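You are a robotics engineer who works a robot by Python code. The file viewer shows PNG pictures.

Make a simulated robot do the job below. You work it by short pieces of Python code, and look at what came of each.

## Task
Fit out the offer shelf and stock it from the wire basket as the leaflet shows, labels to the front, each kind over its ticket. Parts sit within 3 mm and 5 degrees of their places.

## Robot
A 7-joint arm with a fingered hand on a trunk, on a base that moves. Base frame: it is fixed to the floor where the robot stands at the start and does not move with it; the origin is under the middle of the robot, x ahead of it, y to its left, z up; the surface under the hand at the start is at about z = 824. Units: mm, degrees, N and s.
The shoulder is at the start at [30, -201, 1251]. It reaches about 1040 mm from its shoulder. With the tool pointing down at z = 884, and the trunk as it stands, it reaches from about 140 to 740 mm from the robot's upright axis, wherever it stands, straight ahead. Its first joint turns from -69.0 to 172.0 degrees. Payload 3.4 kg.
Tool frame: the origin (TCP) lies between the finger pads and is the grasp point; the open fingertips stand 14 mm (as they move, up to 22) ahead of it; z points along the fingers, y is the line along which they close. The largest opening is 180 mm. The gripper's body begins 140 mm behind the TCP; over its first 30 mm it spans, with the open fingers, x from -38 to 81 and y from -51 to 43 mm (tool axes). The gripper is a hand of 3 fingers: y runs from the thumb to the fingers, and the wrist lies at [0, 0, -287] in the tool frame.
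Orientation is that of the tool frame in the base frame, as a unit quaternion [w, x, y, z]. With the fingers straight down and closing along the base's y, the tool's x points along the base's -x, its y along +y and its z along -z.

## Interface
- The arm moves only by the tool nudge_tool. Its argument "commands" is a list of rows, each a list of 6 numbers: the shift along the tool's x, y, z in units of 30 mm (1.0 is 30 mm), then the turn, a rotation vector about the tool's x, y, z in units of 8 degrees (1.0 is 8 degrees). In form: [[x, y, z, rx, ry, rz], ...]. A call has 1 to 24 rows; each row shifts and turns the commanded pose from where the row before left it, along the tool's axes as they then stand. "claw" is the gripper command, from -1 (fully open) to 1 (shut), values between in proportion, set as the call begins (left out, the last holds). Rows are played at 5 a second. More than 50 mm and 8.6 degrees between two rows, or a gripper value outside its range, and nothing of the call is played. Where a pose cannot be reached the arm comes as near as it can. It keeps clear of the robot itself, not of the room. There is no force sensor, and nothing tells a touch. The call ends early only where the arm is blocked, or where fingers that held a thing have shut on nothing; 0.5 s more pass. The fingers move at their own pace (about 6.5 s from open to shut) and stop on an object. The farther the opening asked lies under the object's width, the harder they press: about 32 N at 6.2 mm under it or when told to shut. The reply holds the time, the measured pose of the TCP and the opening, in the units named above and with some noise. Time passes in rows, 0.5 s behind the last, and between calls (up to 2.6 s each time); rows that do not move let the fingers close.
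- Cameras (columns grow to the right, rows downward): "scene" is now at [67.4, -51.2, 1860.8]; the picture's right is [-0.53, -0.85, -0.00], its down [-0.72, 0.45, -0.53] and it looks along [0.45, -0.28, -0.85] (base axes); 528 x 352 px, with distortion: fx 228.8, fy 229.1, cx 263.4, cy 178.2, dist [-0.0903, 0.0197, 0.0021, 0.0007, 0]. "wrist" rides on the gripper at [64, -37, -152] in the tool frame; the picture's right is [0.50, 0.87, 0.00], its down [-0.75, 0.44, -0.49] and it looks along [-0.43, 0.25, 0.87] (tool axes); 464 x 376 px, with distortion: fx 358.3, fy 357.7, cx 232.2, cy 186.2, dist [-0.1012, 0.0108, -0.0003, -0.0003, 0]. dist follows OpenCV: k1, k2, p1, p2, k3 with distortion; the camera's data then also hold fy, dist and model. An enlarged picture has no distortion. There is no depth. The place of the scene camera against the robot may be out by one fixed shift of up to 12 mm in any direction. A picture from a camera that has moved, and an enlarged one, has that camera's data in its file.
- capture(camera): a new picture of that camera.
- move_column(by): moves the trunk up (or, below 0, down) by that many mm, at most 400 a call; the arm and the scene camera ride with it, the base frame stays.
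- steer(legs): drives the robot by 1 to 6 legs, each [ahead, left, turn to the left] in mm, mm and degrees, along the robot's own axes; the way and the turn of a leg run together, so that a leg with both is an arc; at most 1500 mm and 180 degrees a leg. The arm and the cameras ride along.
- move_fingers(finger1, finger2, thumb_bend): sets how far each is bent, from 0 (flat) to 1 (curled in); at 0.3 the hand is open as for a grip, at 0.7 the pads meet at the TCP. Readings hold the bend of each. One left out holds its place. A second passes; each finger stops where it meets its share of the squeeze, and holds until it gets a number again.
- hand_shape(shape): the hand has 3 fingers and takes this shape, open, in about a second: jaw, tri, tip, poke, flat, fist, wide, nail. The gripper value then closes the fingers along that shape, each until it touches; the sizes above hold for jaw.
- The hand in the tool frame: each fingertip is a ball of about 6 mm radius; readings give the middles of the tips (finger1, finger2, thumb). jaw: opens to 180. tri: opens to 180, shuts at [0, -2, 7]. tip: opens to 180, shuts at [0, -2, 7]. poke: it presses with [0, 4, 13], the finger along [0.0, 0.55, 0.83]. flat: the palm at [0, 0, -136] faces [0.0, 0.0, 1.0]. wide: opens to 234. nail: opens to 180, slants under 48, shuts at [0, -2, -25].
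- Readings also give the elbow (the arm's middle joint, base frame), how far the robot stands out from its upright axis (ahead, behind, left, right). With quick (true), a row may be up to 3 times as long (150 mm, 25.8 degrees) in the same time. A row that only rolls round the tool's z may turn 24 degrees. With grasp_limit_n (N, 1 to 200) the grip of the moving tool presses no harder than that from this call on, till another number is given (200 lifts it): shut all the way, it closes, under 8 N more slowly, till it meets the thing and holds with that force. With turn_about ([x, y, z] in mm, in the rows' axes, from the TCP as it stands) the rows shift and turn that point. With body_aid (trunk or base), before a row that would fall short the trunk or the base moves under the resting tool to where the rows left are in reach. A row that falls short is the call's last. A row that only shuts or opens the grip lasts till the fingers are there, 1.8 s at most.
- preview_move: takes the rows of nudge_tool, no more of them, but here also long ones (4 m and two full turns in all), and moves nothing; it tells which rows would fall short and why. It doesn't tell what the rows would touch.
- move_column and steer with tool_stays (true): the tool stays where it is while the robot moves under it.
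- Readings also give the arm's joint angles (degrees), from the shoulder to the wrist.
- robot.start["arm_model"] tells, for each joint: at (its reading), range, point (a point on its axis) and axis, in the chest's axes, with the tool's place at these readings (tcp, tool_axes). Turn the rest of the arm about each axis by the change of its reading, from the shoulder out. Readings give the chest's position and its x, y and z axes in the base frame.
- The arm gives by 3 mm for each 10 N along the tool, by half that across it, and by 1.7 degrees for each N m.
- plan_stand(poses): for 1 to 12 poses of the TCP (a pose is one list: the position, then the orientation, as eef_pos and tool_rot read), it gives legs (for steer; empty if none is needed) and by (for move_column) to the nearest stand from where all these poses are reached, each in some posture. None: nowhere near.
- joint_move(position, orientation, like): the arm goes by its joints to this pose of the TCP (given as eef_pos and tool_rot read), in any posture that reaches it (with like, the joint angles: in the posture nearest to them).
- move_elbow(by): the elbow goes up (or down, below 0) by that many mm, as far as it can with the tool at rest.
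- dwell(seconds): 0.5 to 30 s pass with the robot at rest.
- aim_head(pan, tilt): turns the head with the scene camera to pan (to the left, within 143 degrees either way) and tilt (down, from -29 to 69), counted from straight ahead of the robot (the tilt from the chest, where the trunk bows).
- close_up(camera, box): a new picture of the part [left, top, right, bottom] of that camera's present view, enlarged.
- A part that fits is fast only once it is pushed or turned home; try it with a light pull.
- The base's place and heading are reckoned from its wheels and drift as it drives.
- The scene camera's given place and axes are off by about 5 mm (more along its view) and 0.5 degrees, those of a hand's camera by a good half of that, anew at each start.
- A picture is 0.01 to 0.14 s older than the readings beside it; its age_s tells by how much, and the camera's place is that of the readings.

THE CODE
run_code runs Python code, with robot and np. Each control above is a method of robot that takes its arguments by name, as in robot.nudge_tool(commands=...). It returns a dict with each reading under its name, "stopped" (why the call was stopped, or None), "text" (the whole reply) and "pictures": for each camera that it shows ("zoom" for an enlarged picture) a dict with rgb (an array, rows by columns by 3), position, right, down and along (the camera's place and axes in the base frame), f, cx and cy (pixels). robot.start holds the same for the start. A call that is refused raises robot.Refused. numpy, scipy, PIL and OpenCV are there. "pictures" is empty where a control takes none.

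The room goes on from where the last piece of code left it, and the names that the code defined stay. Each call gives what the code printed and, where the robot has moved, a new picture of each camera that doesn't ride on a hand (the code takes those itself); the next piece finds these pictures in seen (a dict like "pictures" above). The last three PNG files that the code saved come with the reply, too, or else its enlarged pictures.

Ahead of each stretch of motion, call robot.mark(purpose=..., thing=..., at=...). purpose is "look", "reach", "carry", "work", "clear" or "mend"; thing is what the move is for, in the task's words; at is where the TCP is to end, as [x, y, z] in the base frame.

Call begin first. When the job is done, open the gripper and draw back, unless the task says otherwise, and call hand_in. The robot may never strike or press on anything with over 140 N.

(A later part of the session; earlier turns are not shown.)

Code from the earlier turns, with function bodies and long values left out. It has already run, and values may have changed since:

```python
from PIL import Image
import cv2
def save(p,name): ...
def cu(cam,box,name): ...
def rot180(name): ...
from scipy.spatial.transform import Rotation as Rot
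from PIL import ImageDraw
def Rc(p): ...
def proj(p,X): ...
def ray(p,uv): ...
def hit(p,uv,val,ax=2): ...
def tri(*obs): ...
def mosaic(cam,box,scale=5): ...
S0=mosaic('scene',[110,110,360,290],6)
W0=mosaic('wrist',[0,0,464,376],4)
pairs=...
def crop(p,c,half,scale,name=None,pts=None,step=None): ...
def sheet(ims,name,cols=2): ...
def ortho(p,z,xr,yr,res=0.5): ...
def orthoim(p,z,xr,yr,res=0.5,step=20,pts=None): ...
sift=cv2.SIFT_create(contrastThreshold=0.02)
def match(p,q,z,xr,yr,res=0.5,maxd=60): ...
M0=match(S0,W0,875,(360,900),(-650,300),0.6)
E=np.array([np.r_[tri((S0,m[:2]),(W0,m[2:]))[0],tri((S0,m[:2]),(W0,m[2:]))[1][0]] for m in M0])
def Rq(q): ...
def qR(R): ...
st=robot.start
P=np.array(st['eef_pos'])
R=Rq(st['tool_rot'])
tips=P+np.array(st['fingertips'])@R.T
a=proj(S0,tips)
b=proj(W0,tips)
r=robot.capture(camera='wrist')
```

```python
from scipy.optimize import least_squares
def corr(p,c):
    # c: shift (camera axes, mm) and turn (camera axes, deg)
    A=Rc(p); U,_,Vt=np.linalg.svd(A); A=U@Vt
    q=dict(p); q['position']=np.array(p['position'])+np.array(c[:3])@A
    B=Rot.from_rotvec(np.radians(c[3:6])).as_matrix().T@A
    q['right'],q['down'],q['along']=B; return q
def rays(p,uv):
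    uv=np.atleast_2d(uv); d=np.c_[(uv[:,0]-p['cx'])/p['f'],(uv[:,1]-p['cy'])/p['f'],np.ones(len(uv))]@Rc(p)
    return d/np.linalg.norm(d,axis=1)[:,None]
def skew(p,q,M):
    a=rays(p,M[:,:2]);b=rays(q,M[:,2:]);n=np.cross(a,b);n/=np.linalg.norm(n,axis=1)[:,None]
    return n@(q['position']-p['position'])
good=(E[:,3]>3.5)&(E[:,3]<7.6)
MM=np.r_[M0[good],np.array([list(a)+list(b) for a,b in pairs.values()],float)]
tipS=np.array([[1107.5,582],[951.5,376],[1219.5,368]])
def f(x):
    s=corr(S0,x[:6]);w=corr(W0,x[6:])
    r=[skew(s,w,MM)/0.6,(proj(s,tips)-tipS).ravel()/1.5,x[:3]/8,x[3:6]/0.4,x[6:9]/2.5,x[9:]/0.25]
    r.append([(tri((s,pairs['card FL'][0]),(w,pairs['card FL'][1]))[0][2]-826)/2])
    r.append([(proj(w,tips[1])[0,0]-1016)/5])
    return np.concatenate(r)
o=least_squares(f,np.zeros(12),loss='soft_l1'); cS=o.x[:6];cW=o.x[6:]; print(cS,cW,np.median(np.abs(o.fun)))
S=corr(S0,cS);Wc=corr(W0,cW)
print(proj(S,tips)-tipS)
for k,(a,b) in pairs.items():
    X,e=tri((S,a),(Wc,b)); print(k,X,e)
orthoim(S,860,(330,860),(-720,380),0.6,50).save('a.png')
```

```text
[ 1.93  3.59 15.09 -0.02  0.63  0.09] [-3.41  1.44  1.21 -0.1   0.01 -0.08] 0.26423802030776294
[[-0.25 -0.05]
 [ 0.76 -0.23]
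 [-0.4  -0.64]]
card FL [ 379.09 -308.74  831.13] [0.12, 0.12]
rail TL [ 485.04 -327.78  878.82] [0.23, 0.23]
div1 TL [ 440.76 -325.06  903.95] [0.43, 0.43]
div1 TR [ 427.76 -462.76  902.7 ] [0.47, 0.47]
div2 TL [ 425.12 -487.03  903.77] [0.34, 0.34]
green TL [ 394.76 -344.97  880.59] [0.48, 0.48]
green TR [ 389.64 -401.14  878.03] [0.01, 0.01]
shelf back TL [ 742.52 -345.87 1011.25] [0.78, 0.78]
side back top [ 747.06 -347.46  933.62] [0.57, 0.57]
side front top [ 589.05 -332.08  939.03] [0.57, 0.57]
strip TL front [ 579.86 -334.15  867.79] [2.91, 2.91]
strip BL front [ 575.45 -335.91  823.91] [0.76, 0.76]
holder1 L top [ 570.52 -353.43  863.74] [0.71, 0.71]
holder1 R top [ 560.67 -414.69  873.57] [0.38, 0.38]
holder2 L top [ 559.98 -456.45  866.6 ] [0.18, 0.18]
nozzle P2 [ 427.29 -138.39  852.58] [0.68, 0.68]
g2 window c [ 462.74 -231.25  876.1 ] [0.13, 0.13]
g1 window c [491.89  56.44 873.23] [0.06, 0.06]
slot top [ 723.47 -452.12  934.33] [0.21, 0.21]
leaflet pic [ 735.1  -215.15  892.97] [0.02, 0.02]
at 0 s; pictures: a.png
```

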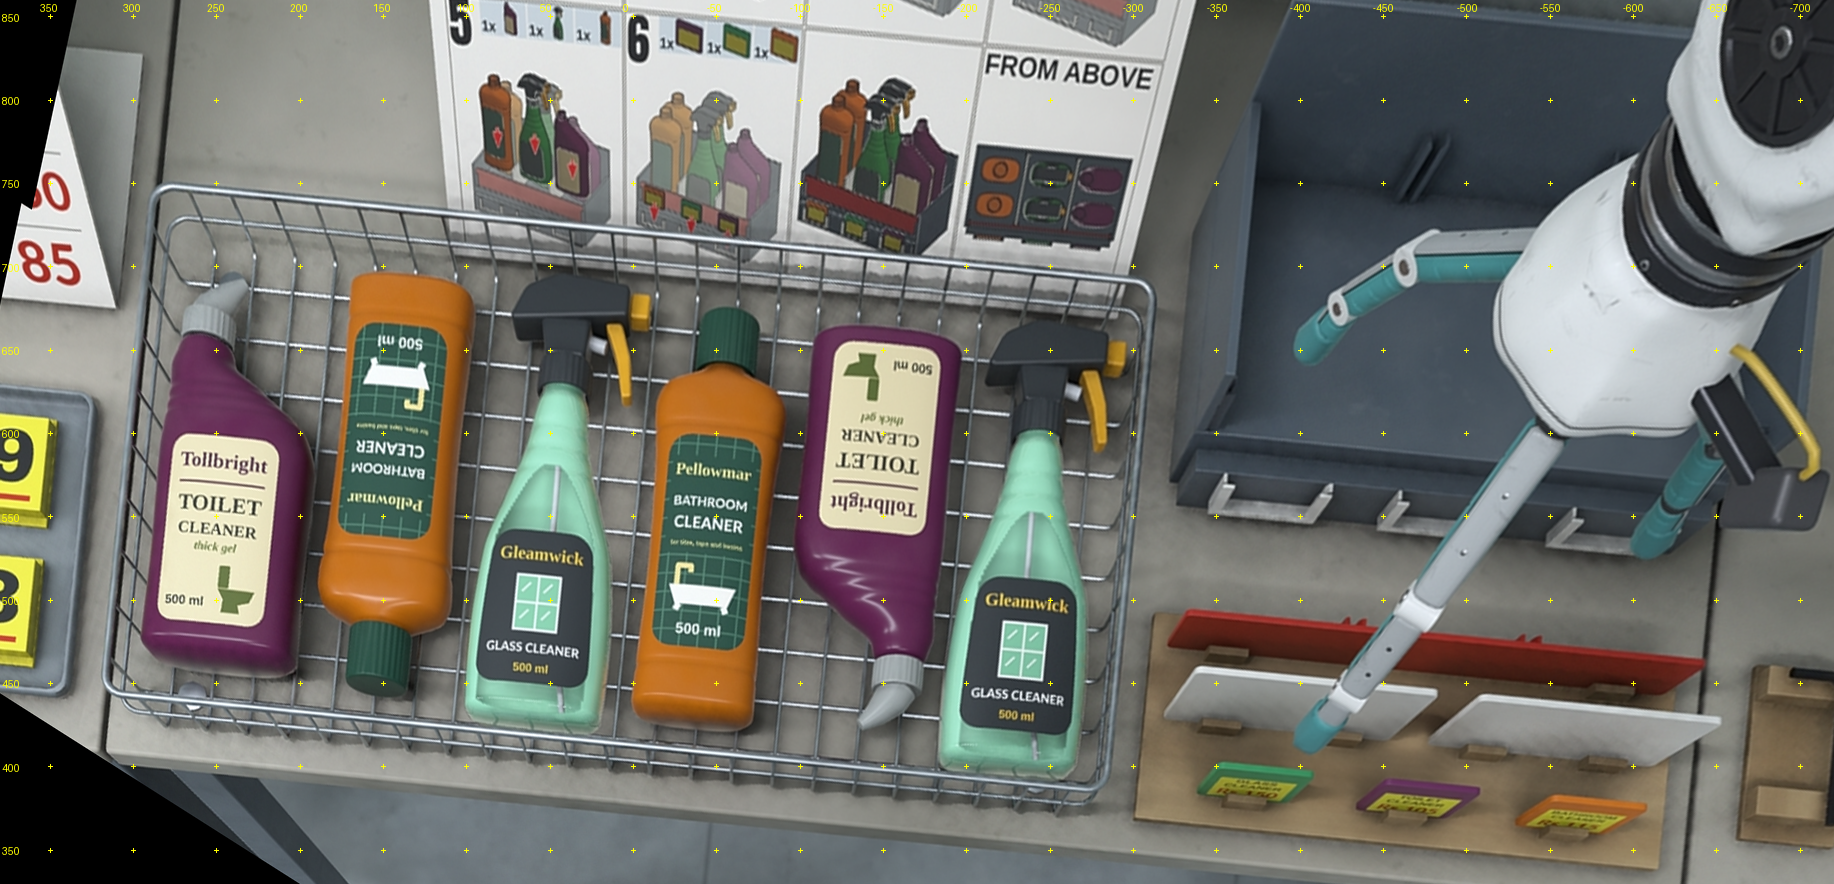

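```python
from scipy.spatial.transform import Slerp
am=st['arm_model']; AT=np.array(am['at']); RNG=np.array(am['range']); PT=np.array(am['point']); AX=np.array(am['axis']); AX/=np.linalg.norm(AX,axis=1)[:,None]
last=st
def fk(q,rd=None,full=False):
    rd=rd or last
    C=np.array(rd['chest axes']).T; c=np.array(rd['chest position'])
    Rm=np.eye(3);t=np.zeros(3);pts=[]
    for i in range(7):
        pts.append(c+C@(Rm@PT[i]+t))
        Ri=Rot.from_rotvec(AX[i]*np.radians(q[i]-AT[i])).as_matrix()
        t=t+Rm@(PT[i]-Ri@PT[i]); Rm=Rm@Ri
    p=c+C@(Rm@np.array(am['tcp'])+t); Rr=C@Rm@np.array(am['tool_axes']).T
    return (p,Rr,np.array(pts)) if full else (p,Rr)
print(fk(st['joint angles'],full=True))
def rv(A,B): return np.degrees(Rot.from_matrix(A.T@B).as_rotvec())
def ik(p,Rt,q0,rd=None,w=0.01):
    q0=np.clip(np.array(q0,float),RNG[:,0]+.1,RNG[:,1]-.1)
    def f(q):
        a,b=fk(q,rd); return np.r_[a-p,5*rv(b,Rt),w*(q-q0)]
    o=least_squares(f,q0,bounds=(RNG[:,0],RNG[:,1])); return o.x,np.linalg.norm(o.fun[:6])
YAW=-5.4
def setframe(y):
    global YAW,U,V,Z,T
    YAW=y;a=np.radians(y);U=np.array([np.cos(a),np.sin(a),0]);V=np.array([-np.sin(a),np.cos(a),0]);Z=np.array([0,0,1.]);T=np.c_[U,V,Z]
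setframe(-5.4)
def Ryz(y,z):
    z=np.array(z,float);z/=np.linalg.norm(z);y=np.array(y,float);y=y-z*(y@z);y/=np.linalg.norm(y);return np.c_[np.cross(y,z),y,z]
def Rax(ax,deg): return Rot.from_rotvec(np.array(ax,float)/np.linalg.norm(ax)*np.radians(deg)).as_matrix()
cmdP=np.array(st['eef_pos'],float);cmdR=Rq(st['tool_rot'])
def path(wps,P0=None,R0=None,v=42,w=8.0,blend=1.2,ramp=2.0):
    # smooth path through waypoints (position, rotation); returns the pose of every row
    Ps=[cmdP if P0 is None else P0];Rs=[cmdR if R0 is None else R0]
    s=[0]
    for wp in wps:
        p,r=wp[:2]; vv=wp[2] if len(wp)>2 else v
        r=Rs[-1] if r is None else r;p=np.array(p,float)
        s.append(s[-1]+max(np.linalg.norm(p-Ps[-1])/vv,np.linalg.norm(rv(Rs[-1],r))/w,1e-3));Ps.append(p);Rs.append(r)
    s=np.array(s);Ps=np.array(Ps);sl=Slerp(s,Rot.from_matrix(np.array(Rs)));L=s[-1]
    n=max(1,int(np.ceil(L+ramp*min(1,L))))
    tt=(np.arange(n)+.5); sp=np.minimum(1,np.minimum(tt,n-tt)/ramp) if ramp>0 else np.ones(n); ss=np.cumsum(sp)/sp.sum()*L
    out=[]
    for x in ss:
        b=max(0,min(blend,x,L-x));xs=np.clip(x+np.linspace(-b,b,9),0,L)
        out.append((np.array([np.interp(xs,s,Ps[:,k]).mean() for k in range(3)]),sl(xs).mean().as_matrix()))
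    return out
def torows(poses,P0=None,R0=None):
    p0=cmdP if P0 is None else P0;r0=cmdR if R0 is None else R0;rows=[]
    for p,r in poses:
        rows.append([float(x) for x in np.r_[r0.T@(p-p0)/30,rv(r0,r)/8]]);p0,r0=p,r
    return rows
def simq(poses,q=None,rd=None,show=False):
    q=np.array(last['joint angles']) if q is None else q;worst=0;mar=999
    for p,r in poses:
        q,e=ik(p,r,q,rd);worst=max(worst,e);mar=min(mar,np.min(np.minimum(q-RNG[:,0],RNG[:,1]-q)))
        if show: print(p,np.round(q),round(e,1),fk(q,rd,True)[2][3])
    return q,round(worst,1),round(mar)
RB=Ryz(-U,-Z);RA=Ryz(U,-Z);RD=Ryz(V,-Z);RD2=Ryz(-V,-Z);RH=Ryz(V,U)
seq=[('rail',[470,-483,880],RB),('railin',[570,-490,915],RB),('div',[433,-395,900],RB),('divin',[655,-445,935],RD),('P2',[540,-160,870],RD),('up',[560,-300,1100],Rax(V,-45)@RD),('place',[670,-590,995],RH),('back',[540,-590,1010],RH),('P1',[590,270,870],RD),('up',[560,-100,1100],Rax(V,-45)@RD),('place',[610,-590,995],RH)]
q=np.array(st['joint angles']);p0,r0=cmdP,cmdR
for n,p,r in seq:
    ps=path([(p,r)],p0,r0);q,e,m=simq(ps,q);p0,r0=ps[-1];print(n,len(ps),np.round(q),e,m,fk(q,None,True)[2][3])
# finger joints from the scene picture
d=(tips[1]-P);d[2]=0;d/=np.linalg.norm(d);nn=np.cross(d,Z)
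for uv in [(951.5,376),(954,351),(978,313),(1037,277)]:
    o_,dd=ray(S,uv);X=o_+dd*((P-o_)@nn)/(dd@nn);print(uv,(X-P)@d,-(X-P)[2])
```

```text
(array([ 397.14, -343.85, 1157.88]), array([[-1.,  0.,  0.],
       [ 0.,  1., -0.],
       [-0., -0., -1.]]), array([[  28.73, -125.  , 1250.86],
       [  28.74, -199.91, 1250.85],
       [  35.59, -295.22, 1315.66],
       [  83.44, -513.68, 1469.15],
       [ 199.95, -494.98, 1473.63],
       [ 396.94, -342.96, 1445.07],
       [ 397.04, -343.18, 1390.13]]))
rail 13 [-45. 112.  17.  89. -72.  60.  12.] 0.0 21 [ 162.69 -552.02 1335.5 ]
railin 5 [-57. 125.  26.  69. -57.  64.   2.] 0.0 9 [ 242.14 -507.85 1344.23]
div 6 [-38. 114.  15. 104. -77.  60.  28.] 0.0 10 [ 159.46 -546.71 1359.18]
divin 14 [-64. 140.  22.  53. -40.  65.  86.] 0.0 2 [ 318.69 -435.97 1347.22]
P2 10 [-66. 147.  40.  92. -68.  54. 139.] 2.4 0 [ 347.3  -392.02 1354.25]
up 9 [ -22.  117.   29.  125. -111.   54.  159.] 0.0 0 [ 131.98 -535.32 1411.89]
place 10 [  -7.   61.   10.   88. -164.   -2.  135.] 0.0 0 [  30.96 -539.11 1066.36]
back 6 [ -43.   55.   40.  104. -160.   -5.  134.] 0.0 0 [ -95.71 -528.49 1090.72]
P1 23 [  82.  -23.  -84.   24. -102.   84.  142.] 8.2 0 [ 365.64  -20.03 1193.95]
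up 13 [  94.   42.  -75.  125. -125.   98.  171.] 0.9 0 [ 333.56 -436.27 1268.31]
place 14 [ 145.  117. -147.  100. -164.   -1.  142.] 28.8 0 [ -46.73 -549.9  1106.24]
(951.5, 376) 96.29131683645875 7.322418407532041
(954, 351) 94.25661846368239 -20.439714794721112
(978, 313) 78.32343994170246 -67.77210475749189
(1037, 277) 43.45526732082457 -120.57348263182621
at 0 s; pictures: none, as the robot has not moved
```

```python
LOG=[]
def show(r):
    p=np.array(r['eef_pos']);Rm=Rq(r['tool_rot'])
    print('t',r['time_s'],'stop',r['stopped'],'pos',p,'err',p-cmdP,'rot err(tool)',rv(cmdR,Rm),'width',r['width'])
    print('  bend',r['bend'],'tips',r['fingertips'],'q',r['joint angles'],'elbow',r['elbow'],'base',r['robot x, y, heading'],'chest',r['chest position'])
def play(poses,**kw):
    global cmdP,cmdR,last
    for i in range(0,len(poses),24):
        ch=poses[i:i+24]
        r=robot.nudge_tool(commands=torows(ch),**kw);kw={}
        cmdP,cmdR=ch[-1];last=r;LOG.append((cmdP.copy(),cmdR.copy(),{k:v for k,v in r.items() if k!='pictures'}))
        if r['stopped']: print(r['text']);break
    show(r);return r
def go(wps,v=42,w=8.0,blend=1.2,ramp=2.0,**kw): return play(path(wps,v=v,w=w,blend=blend,ramp=ramp),**kw)
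def wshot(scale=4,box=(0,0,464,376)):
    m=mosaic('wrist',list(box),scale);m['rd']={k:v for k,v in last.items() if k!='pictures'};m['cmd']=(cmdP.copy(),cmdR.copy())
    Rm=Rq(last['tool_rot']);print('cam in tool',Rm.T@(m['position']-np.array(last['eef_pos'])),m['spread'],np.round(Rc(m)@Rm,4).tolist());return m
W0['rd']={k:v for k,v in st.items() if k!='pictures'};W0['cmd']=(cmdP.copy(),cmdR.copy())
robot.mark(purpose='reach',thing='red front rail',at=[470,-483,875])
r=go([([448,-452,1060],Rax(Z,50)@RD)],claw=0.55)
print(r['text'],r['pictures'].keys())
W1=wshot();save(W1,'W1.png')
```

```text
t 2.9 stop None pos [ 444.7 -451.6 1062.2] err [-3.3  0.4  2.2] rot err(tool) [0.06 0.15 0.08] width 39.7
  bend [0.61, 0.61, 0.61] tips [[23.0, 12.9, 7.7], [-22.1, 12.1, 7.7], [-0.2, -27.0, 7.2]] q [-14.3, 113.7, 11.2, 97.9, -68.7, 81.2, 57.4] elbow [106.0, -547.3, 1398.0] base [0.0, -2.1, 0.2] chest [11.5, -6.7, 1251.0]
time_s: 2.9
eef_pos: [444.7, -451.6, 1062.2]
tool_rot: [-0.001, -0.379, 0.926, -0.001]
width: 39.7
shape: jaw
bend: [0.61, 0.61, 0.61]
fingertips: [[23.0, 12.9, 7.7], [-22.1, 12.1, 7.7], [-0.2, -27.0, 7.2]]
joint angles: [-14.3, 113.7, 11.2, 97.9, -68.7, 81.2, 57.4]
elbow: [106.0, -547.3, 1398.0]
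joints allow a turn about the tool's z of: [140.0, -230.0]
trunk travel left (down, up): [-358.0, 185.0]
robot x, y, heading: [0.0, -2.1, 0.2]
stands out: [504.0, 256.0, 239.0, 634.0]
chest position: [11.5, -6.7, 1251.0]
chest axes: [[0.9994, 0.0002, -0.034], [0.0, 1.0, 0.006], [0.034, -0.006, 0.9994]]
head pan, tilt: [-32.1, 57.8] dict_keys([])
cam in tool [  63.59  -36.19 -150.4 ] [0. 0. 0.] [[0.4998, 0.8661, 0.0021], [-0.7541, 0.4363, -0.4908], [-0.4261, 0.2438, 0.8712]]
at 3 s; pictures: scene
```

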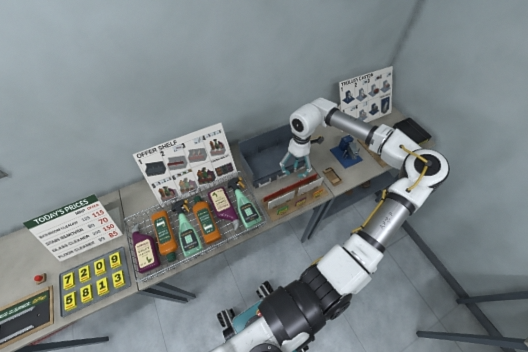

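```python
for i in range(3):
    w=robot.capture(camera='wrist')['pictures']['wrist'];print(w['position'],W1['position'],w['along'],W1['along'],w['age_s'])
W1b=wshot();save(W1b,'W1.png')
S1=mosaic('scene',[220,110,360,230],6);save(S1,'S1.png');print(S1['position'],S0['position'])
print([m for m in dir(robot) if not m.startswith('_')])
```

```text
[ 424.9 -521.6 1212.8] [ 424.9 -521.6 1212.8] [ 0.13  0.47 -0.87] [ 0.13  0.47 -0.87] 0.111
[ 424.9 -521.6 1212.8] [ 424.9 -521.6 1212.8] [ 0.13  0.47 -0.87] [ 0.13  0.47 -0.87] 0.111
[ 424.9 -521.6 1212.8] [ 424.9 -521.6 1212.8] [ 0.13  0.47 -0.87] [ 0.13  0.47 -0.87] 0.111
cam in tool [  63.59  -36.19 -150.4 ] [0. 0. 0.] [[0.4998, 0.8661, 0.0021], [-0.7541, 0.4363, -0.4908], [-0.4261, 0.2438, 0.8712]]
[  67.6  -52.3 1860.8] [  67.4  -51.2 1860.8]
['Refused', 'start']
at 3 s; pictures: S1.png
```

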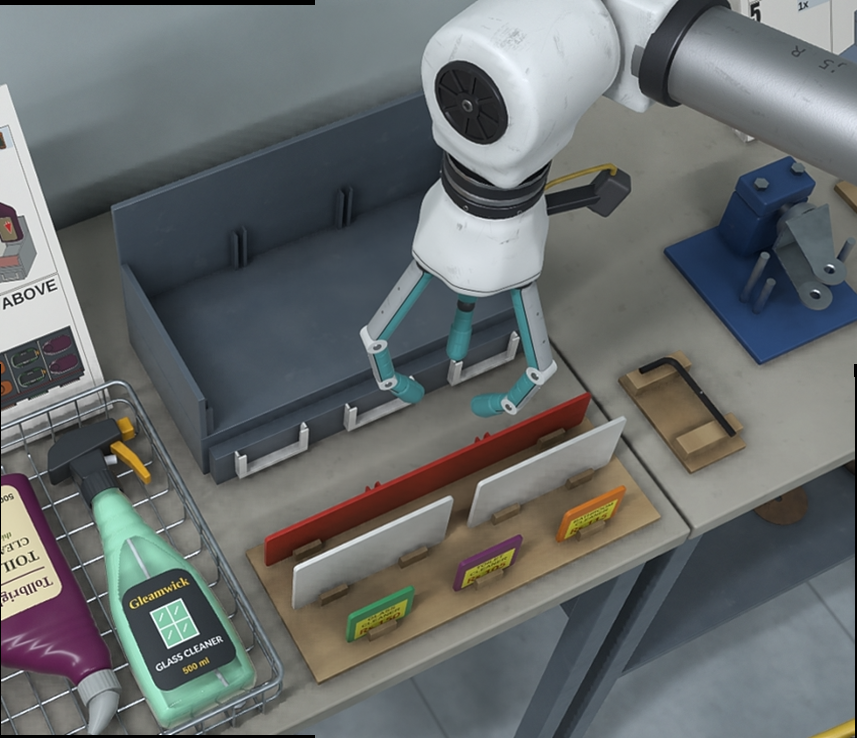

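View /workdir/runs/start0/W1.png

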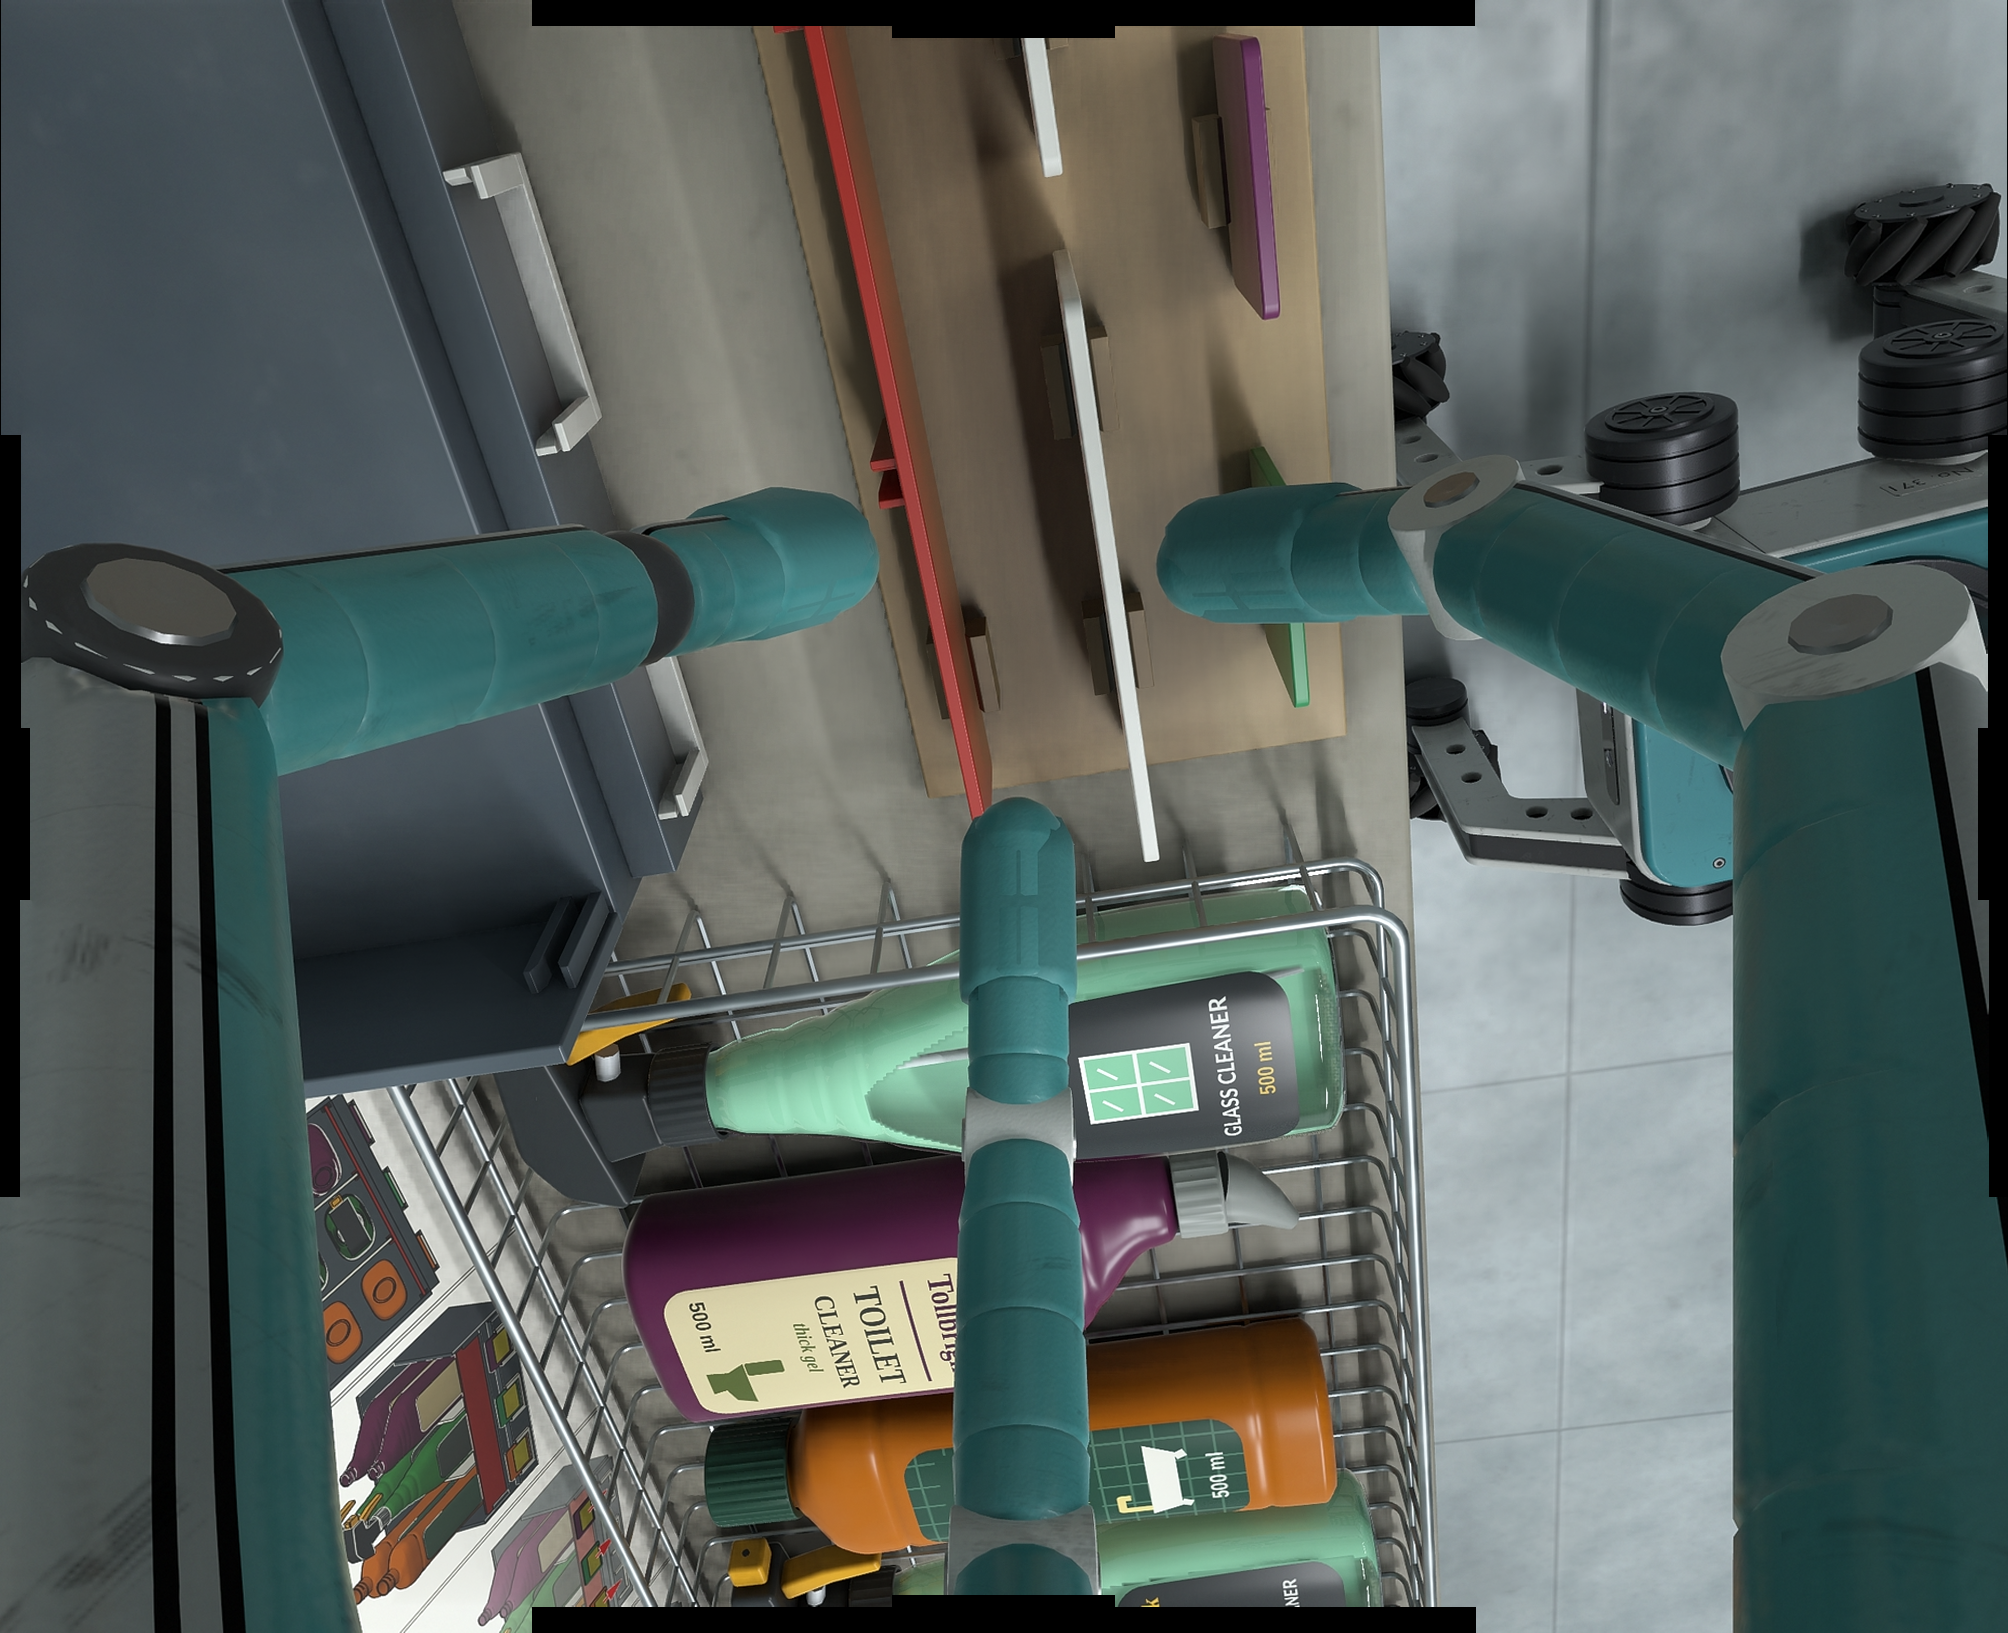

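```python
CT=np.array([64,-37,-152.]);
a_=np.radians(29.45);al=np.array([-np.sin(a_)*np.sqrt(3)/2,np.sin(a_)/2,np.cos(a_)]);ri=np.array([.5,np.sqrt(3)/2,0]);CR=np.array([ri,np.cross(al,ri),al])
def toolcam(p=None):
    p=p or robot.capture(camera='wrist')['pictures']['wrist']
    A=Rc(p);U_,_,Vt=np.linalg.svd(A);A=U_@Vt
    Rm=A.T@CR;return np.array(p['position'])-Rm@CT,Rm
print(fk(last['joint angles'])[0],toolcam(W1)[0],toolcam(W0)[0])
r=go([([472,-483,960],RB)])
W2=wshot();save(W2,'W2.png')
print(fk(last['joint angles'])[0],toolcam(W2)[0],rv(cmdR,toolcam(W2)[1]))
```

```text
[ 442.05 -445.33 1065.21] [ 444.7  -450.96 1060.53] [ 400.2  -349.86 1154.78]
t 4.8 stop None pos [ 470.2 -481.5  962.1] err [-1.8  1.5  2.1] rot err(tool) [-0.24  0.09 -0.21] width 40.1
  bend [0.61, 0.61, 0.61] tips [[23.9, 13.2, 7.4], [-22.1, 12.1, 7.7], [-0.2, -27.0, 7.2]] q [-31.7, 111.2, 16.5, 91.7, -72.5, 71.6, 13.3] elbow [138.0, -556.0, 1359.1] base [0.0, -2.1, 0.2] chest [11.9, -6.9, 1251.5]
cam in tool [  65.31  -36.91 -151.35] [0. 0. 0.] [[0.4988, 0.8666, 0.001], [-0.7544, 0.4347, -0.4918], [-0.4267, 0.2447, 0.8706]]
[ 468.08 -476.42  965.82] [ 470.2  -482.67  961.47] [-0.2   0.05 -0.13]
at 5 s; pictures: scene
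```

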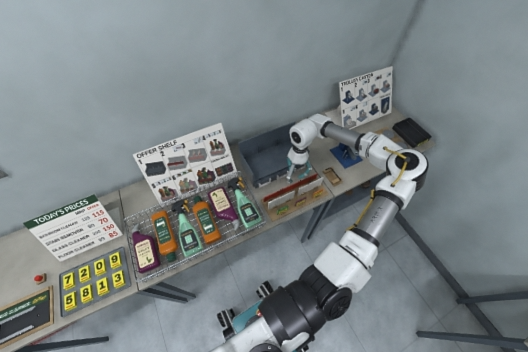

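View /workdir/runs/start0/W2.png

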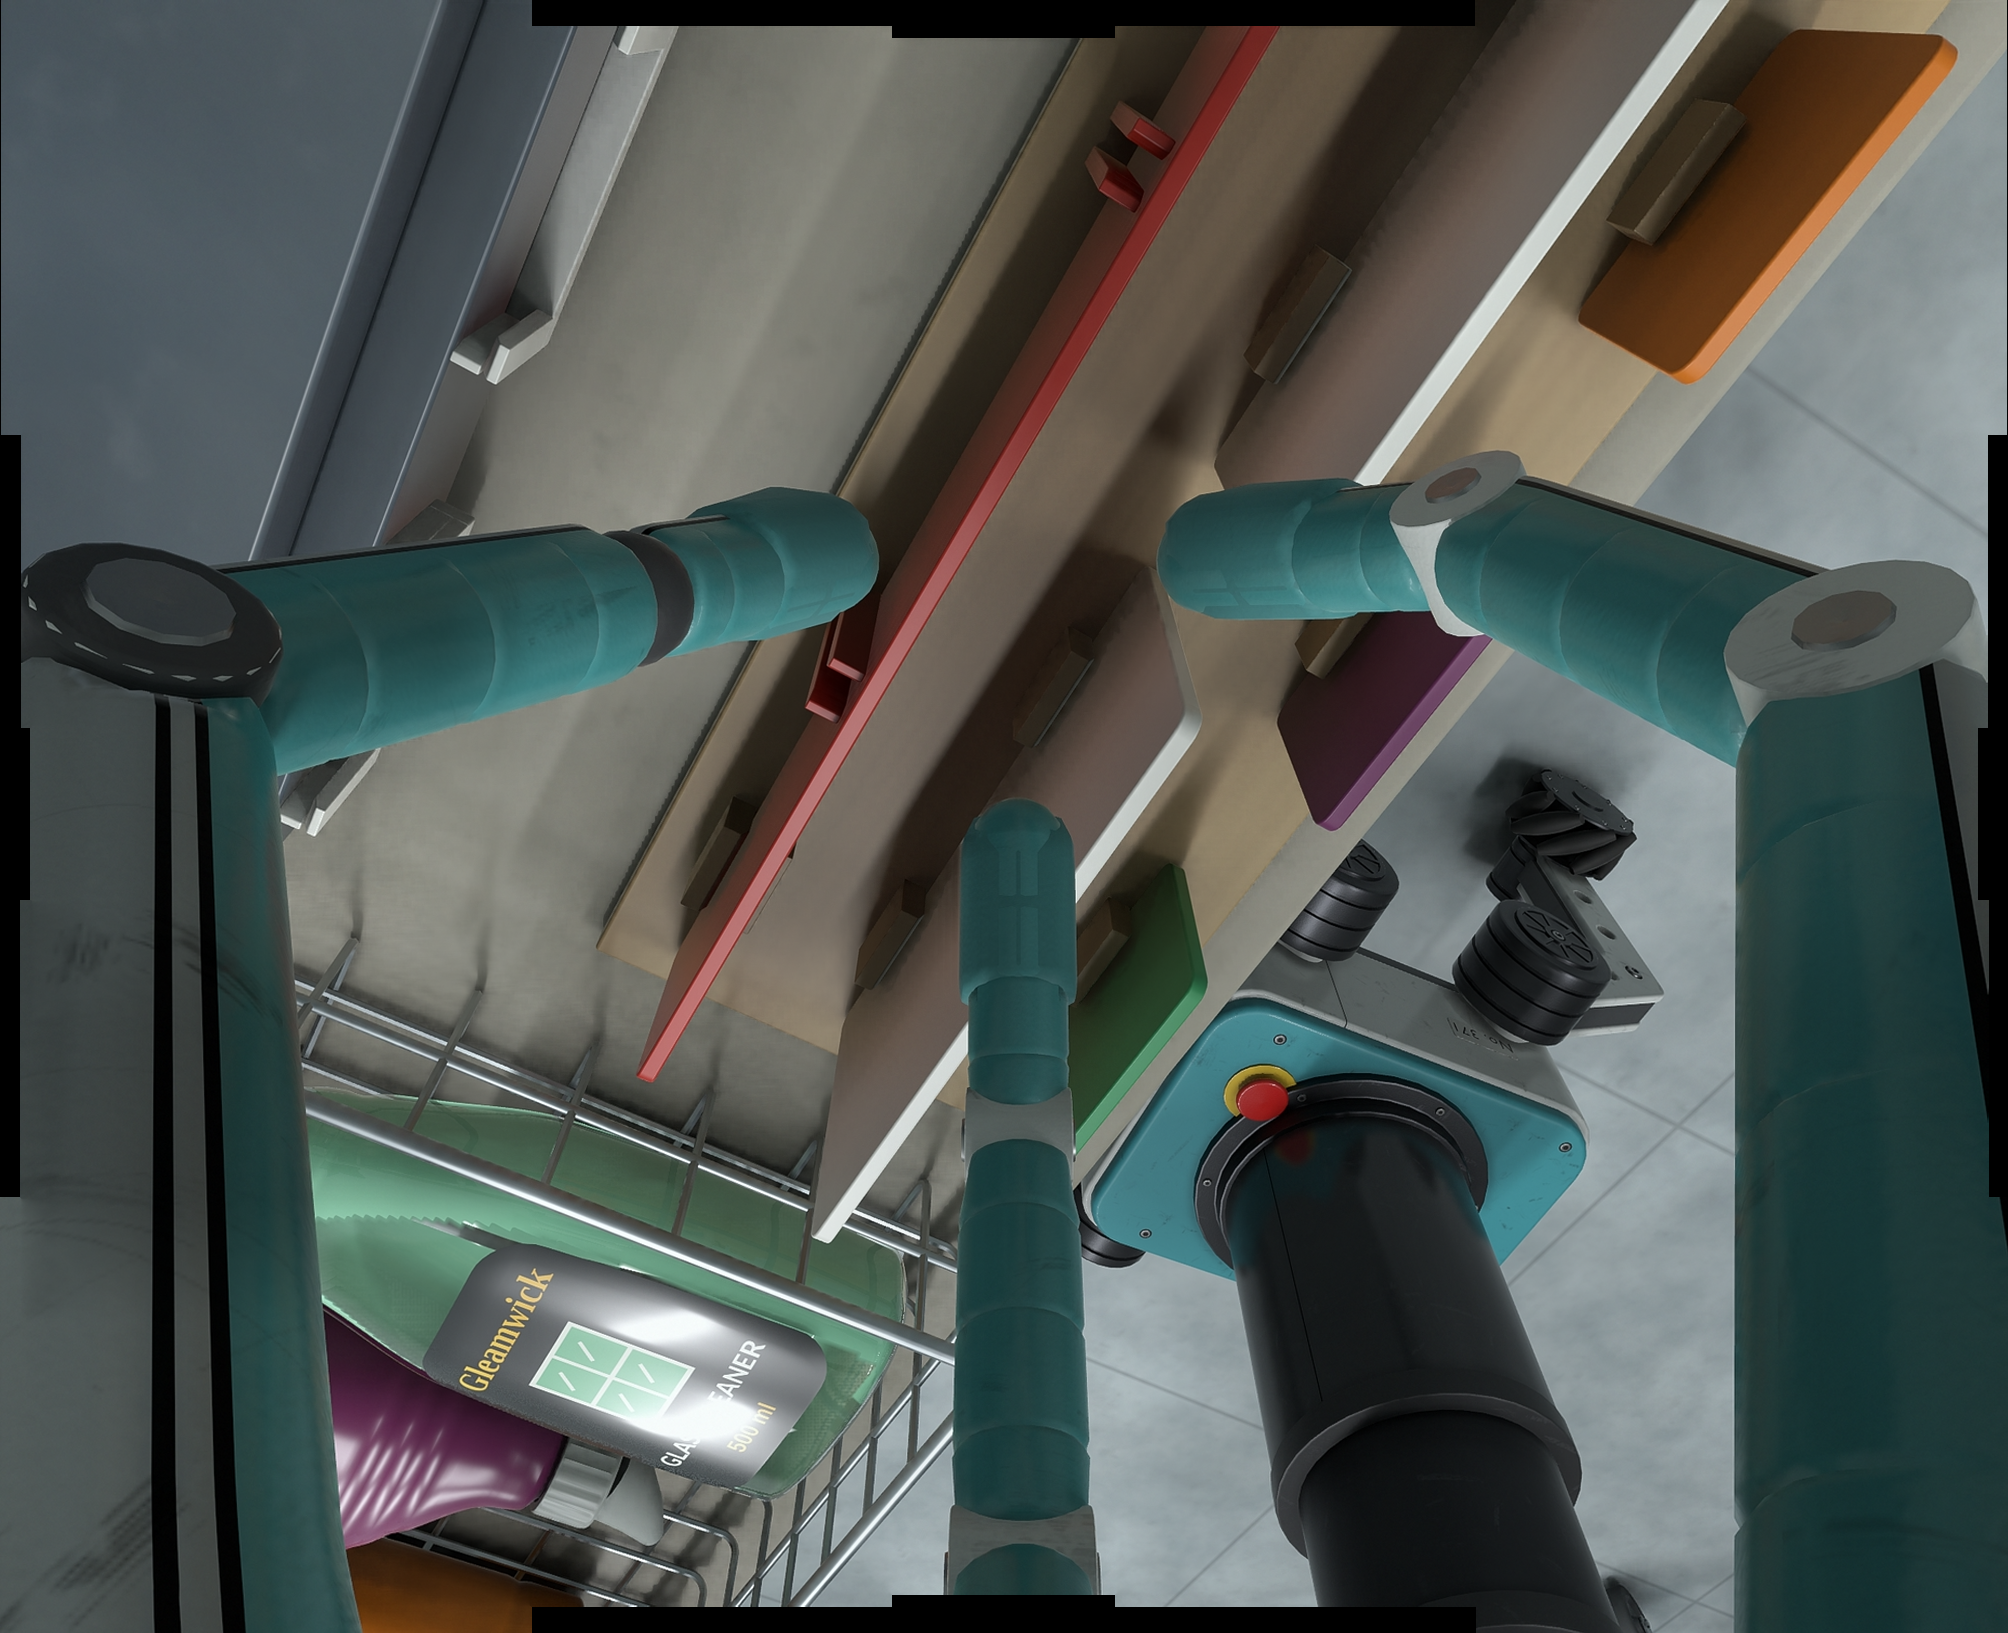

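```python
S2=mosaic('scene',[220,110,360,230],6)
IM={'W0':W0,'W1':W1b,'W2':W2,'S0':S0,'S1':S1,'S2':S2}
def bright(p,g=0.6):
    q=dict(p);q['rgb']=(255*(p['rgb']/255.)**g).astype(np.uint8);return q
sheet([crop(W0,(650,388),(45,40),5),crop(W1b,(890,482),(45,40),5),crop(W2,(835,688),(45,40),5),crop(W2,(1130,155),(56,50),4),
       crop(W0,(763,700),(45,40),5),crop(W1b,(680,790),(45,40),5),crop(W2,(310,810),(45,40),5),crop(W0,(322,170),(45,40),5),
       crop(W0,(490,535),(45,40),5),crop(W1b,(568,425),(45,40),5),crop(W0,(315,428),(45,40),5),crop(W1b,(482,180),(45,40),5)],'a.png',4)
sheet([crop(bright(W0),(750,860),(70,80),5),crop(bright(W1b),(575,945),(70,80),5),crop(bright(S1),(208,425),(35,40),10),crop(bright(W0),(285,1000),(70,80),5)],'b.png',2)
```

```text
at 5 s; pictures: a.png, b.png
```

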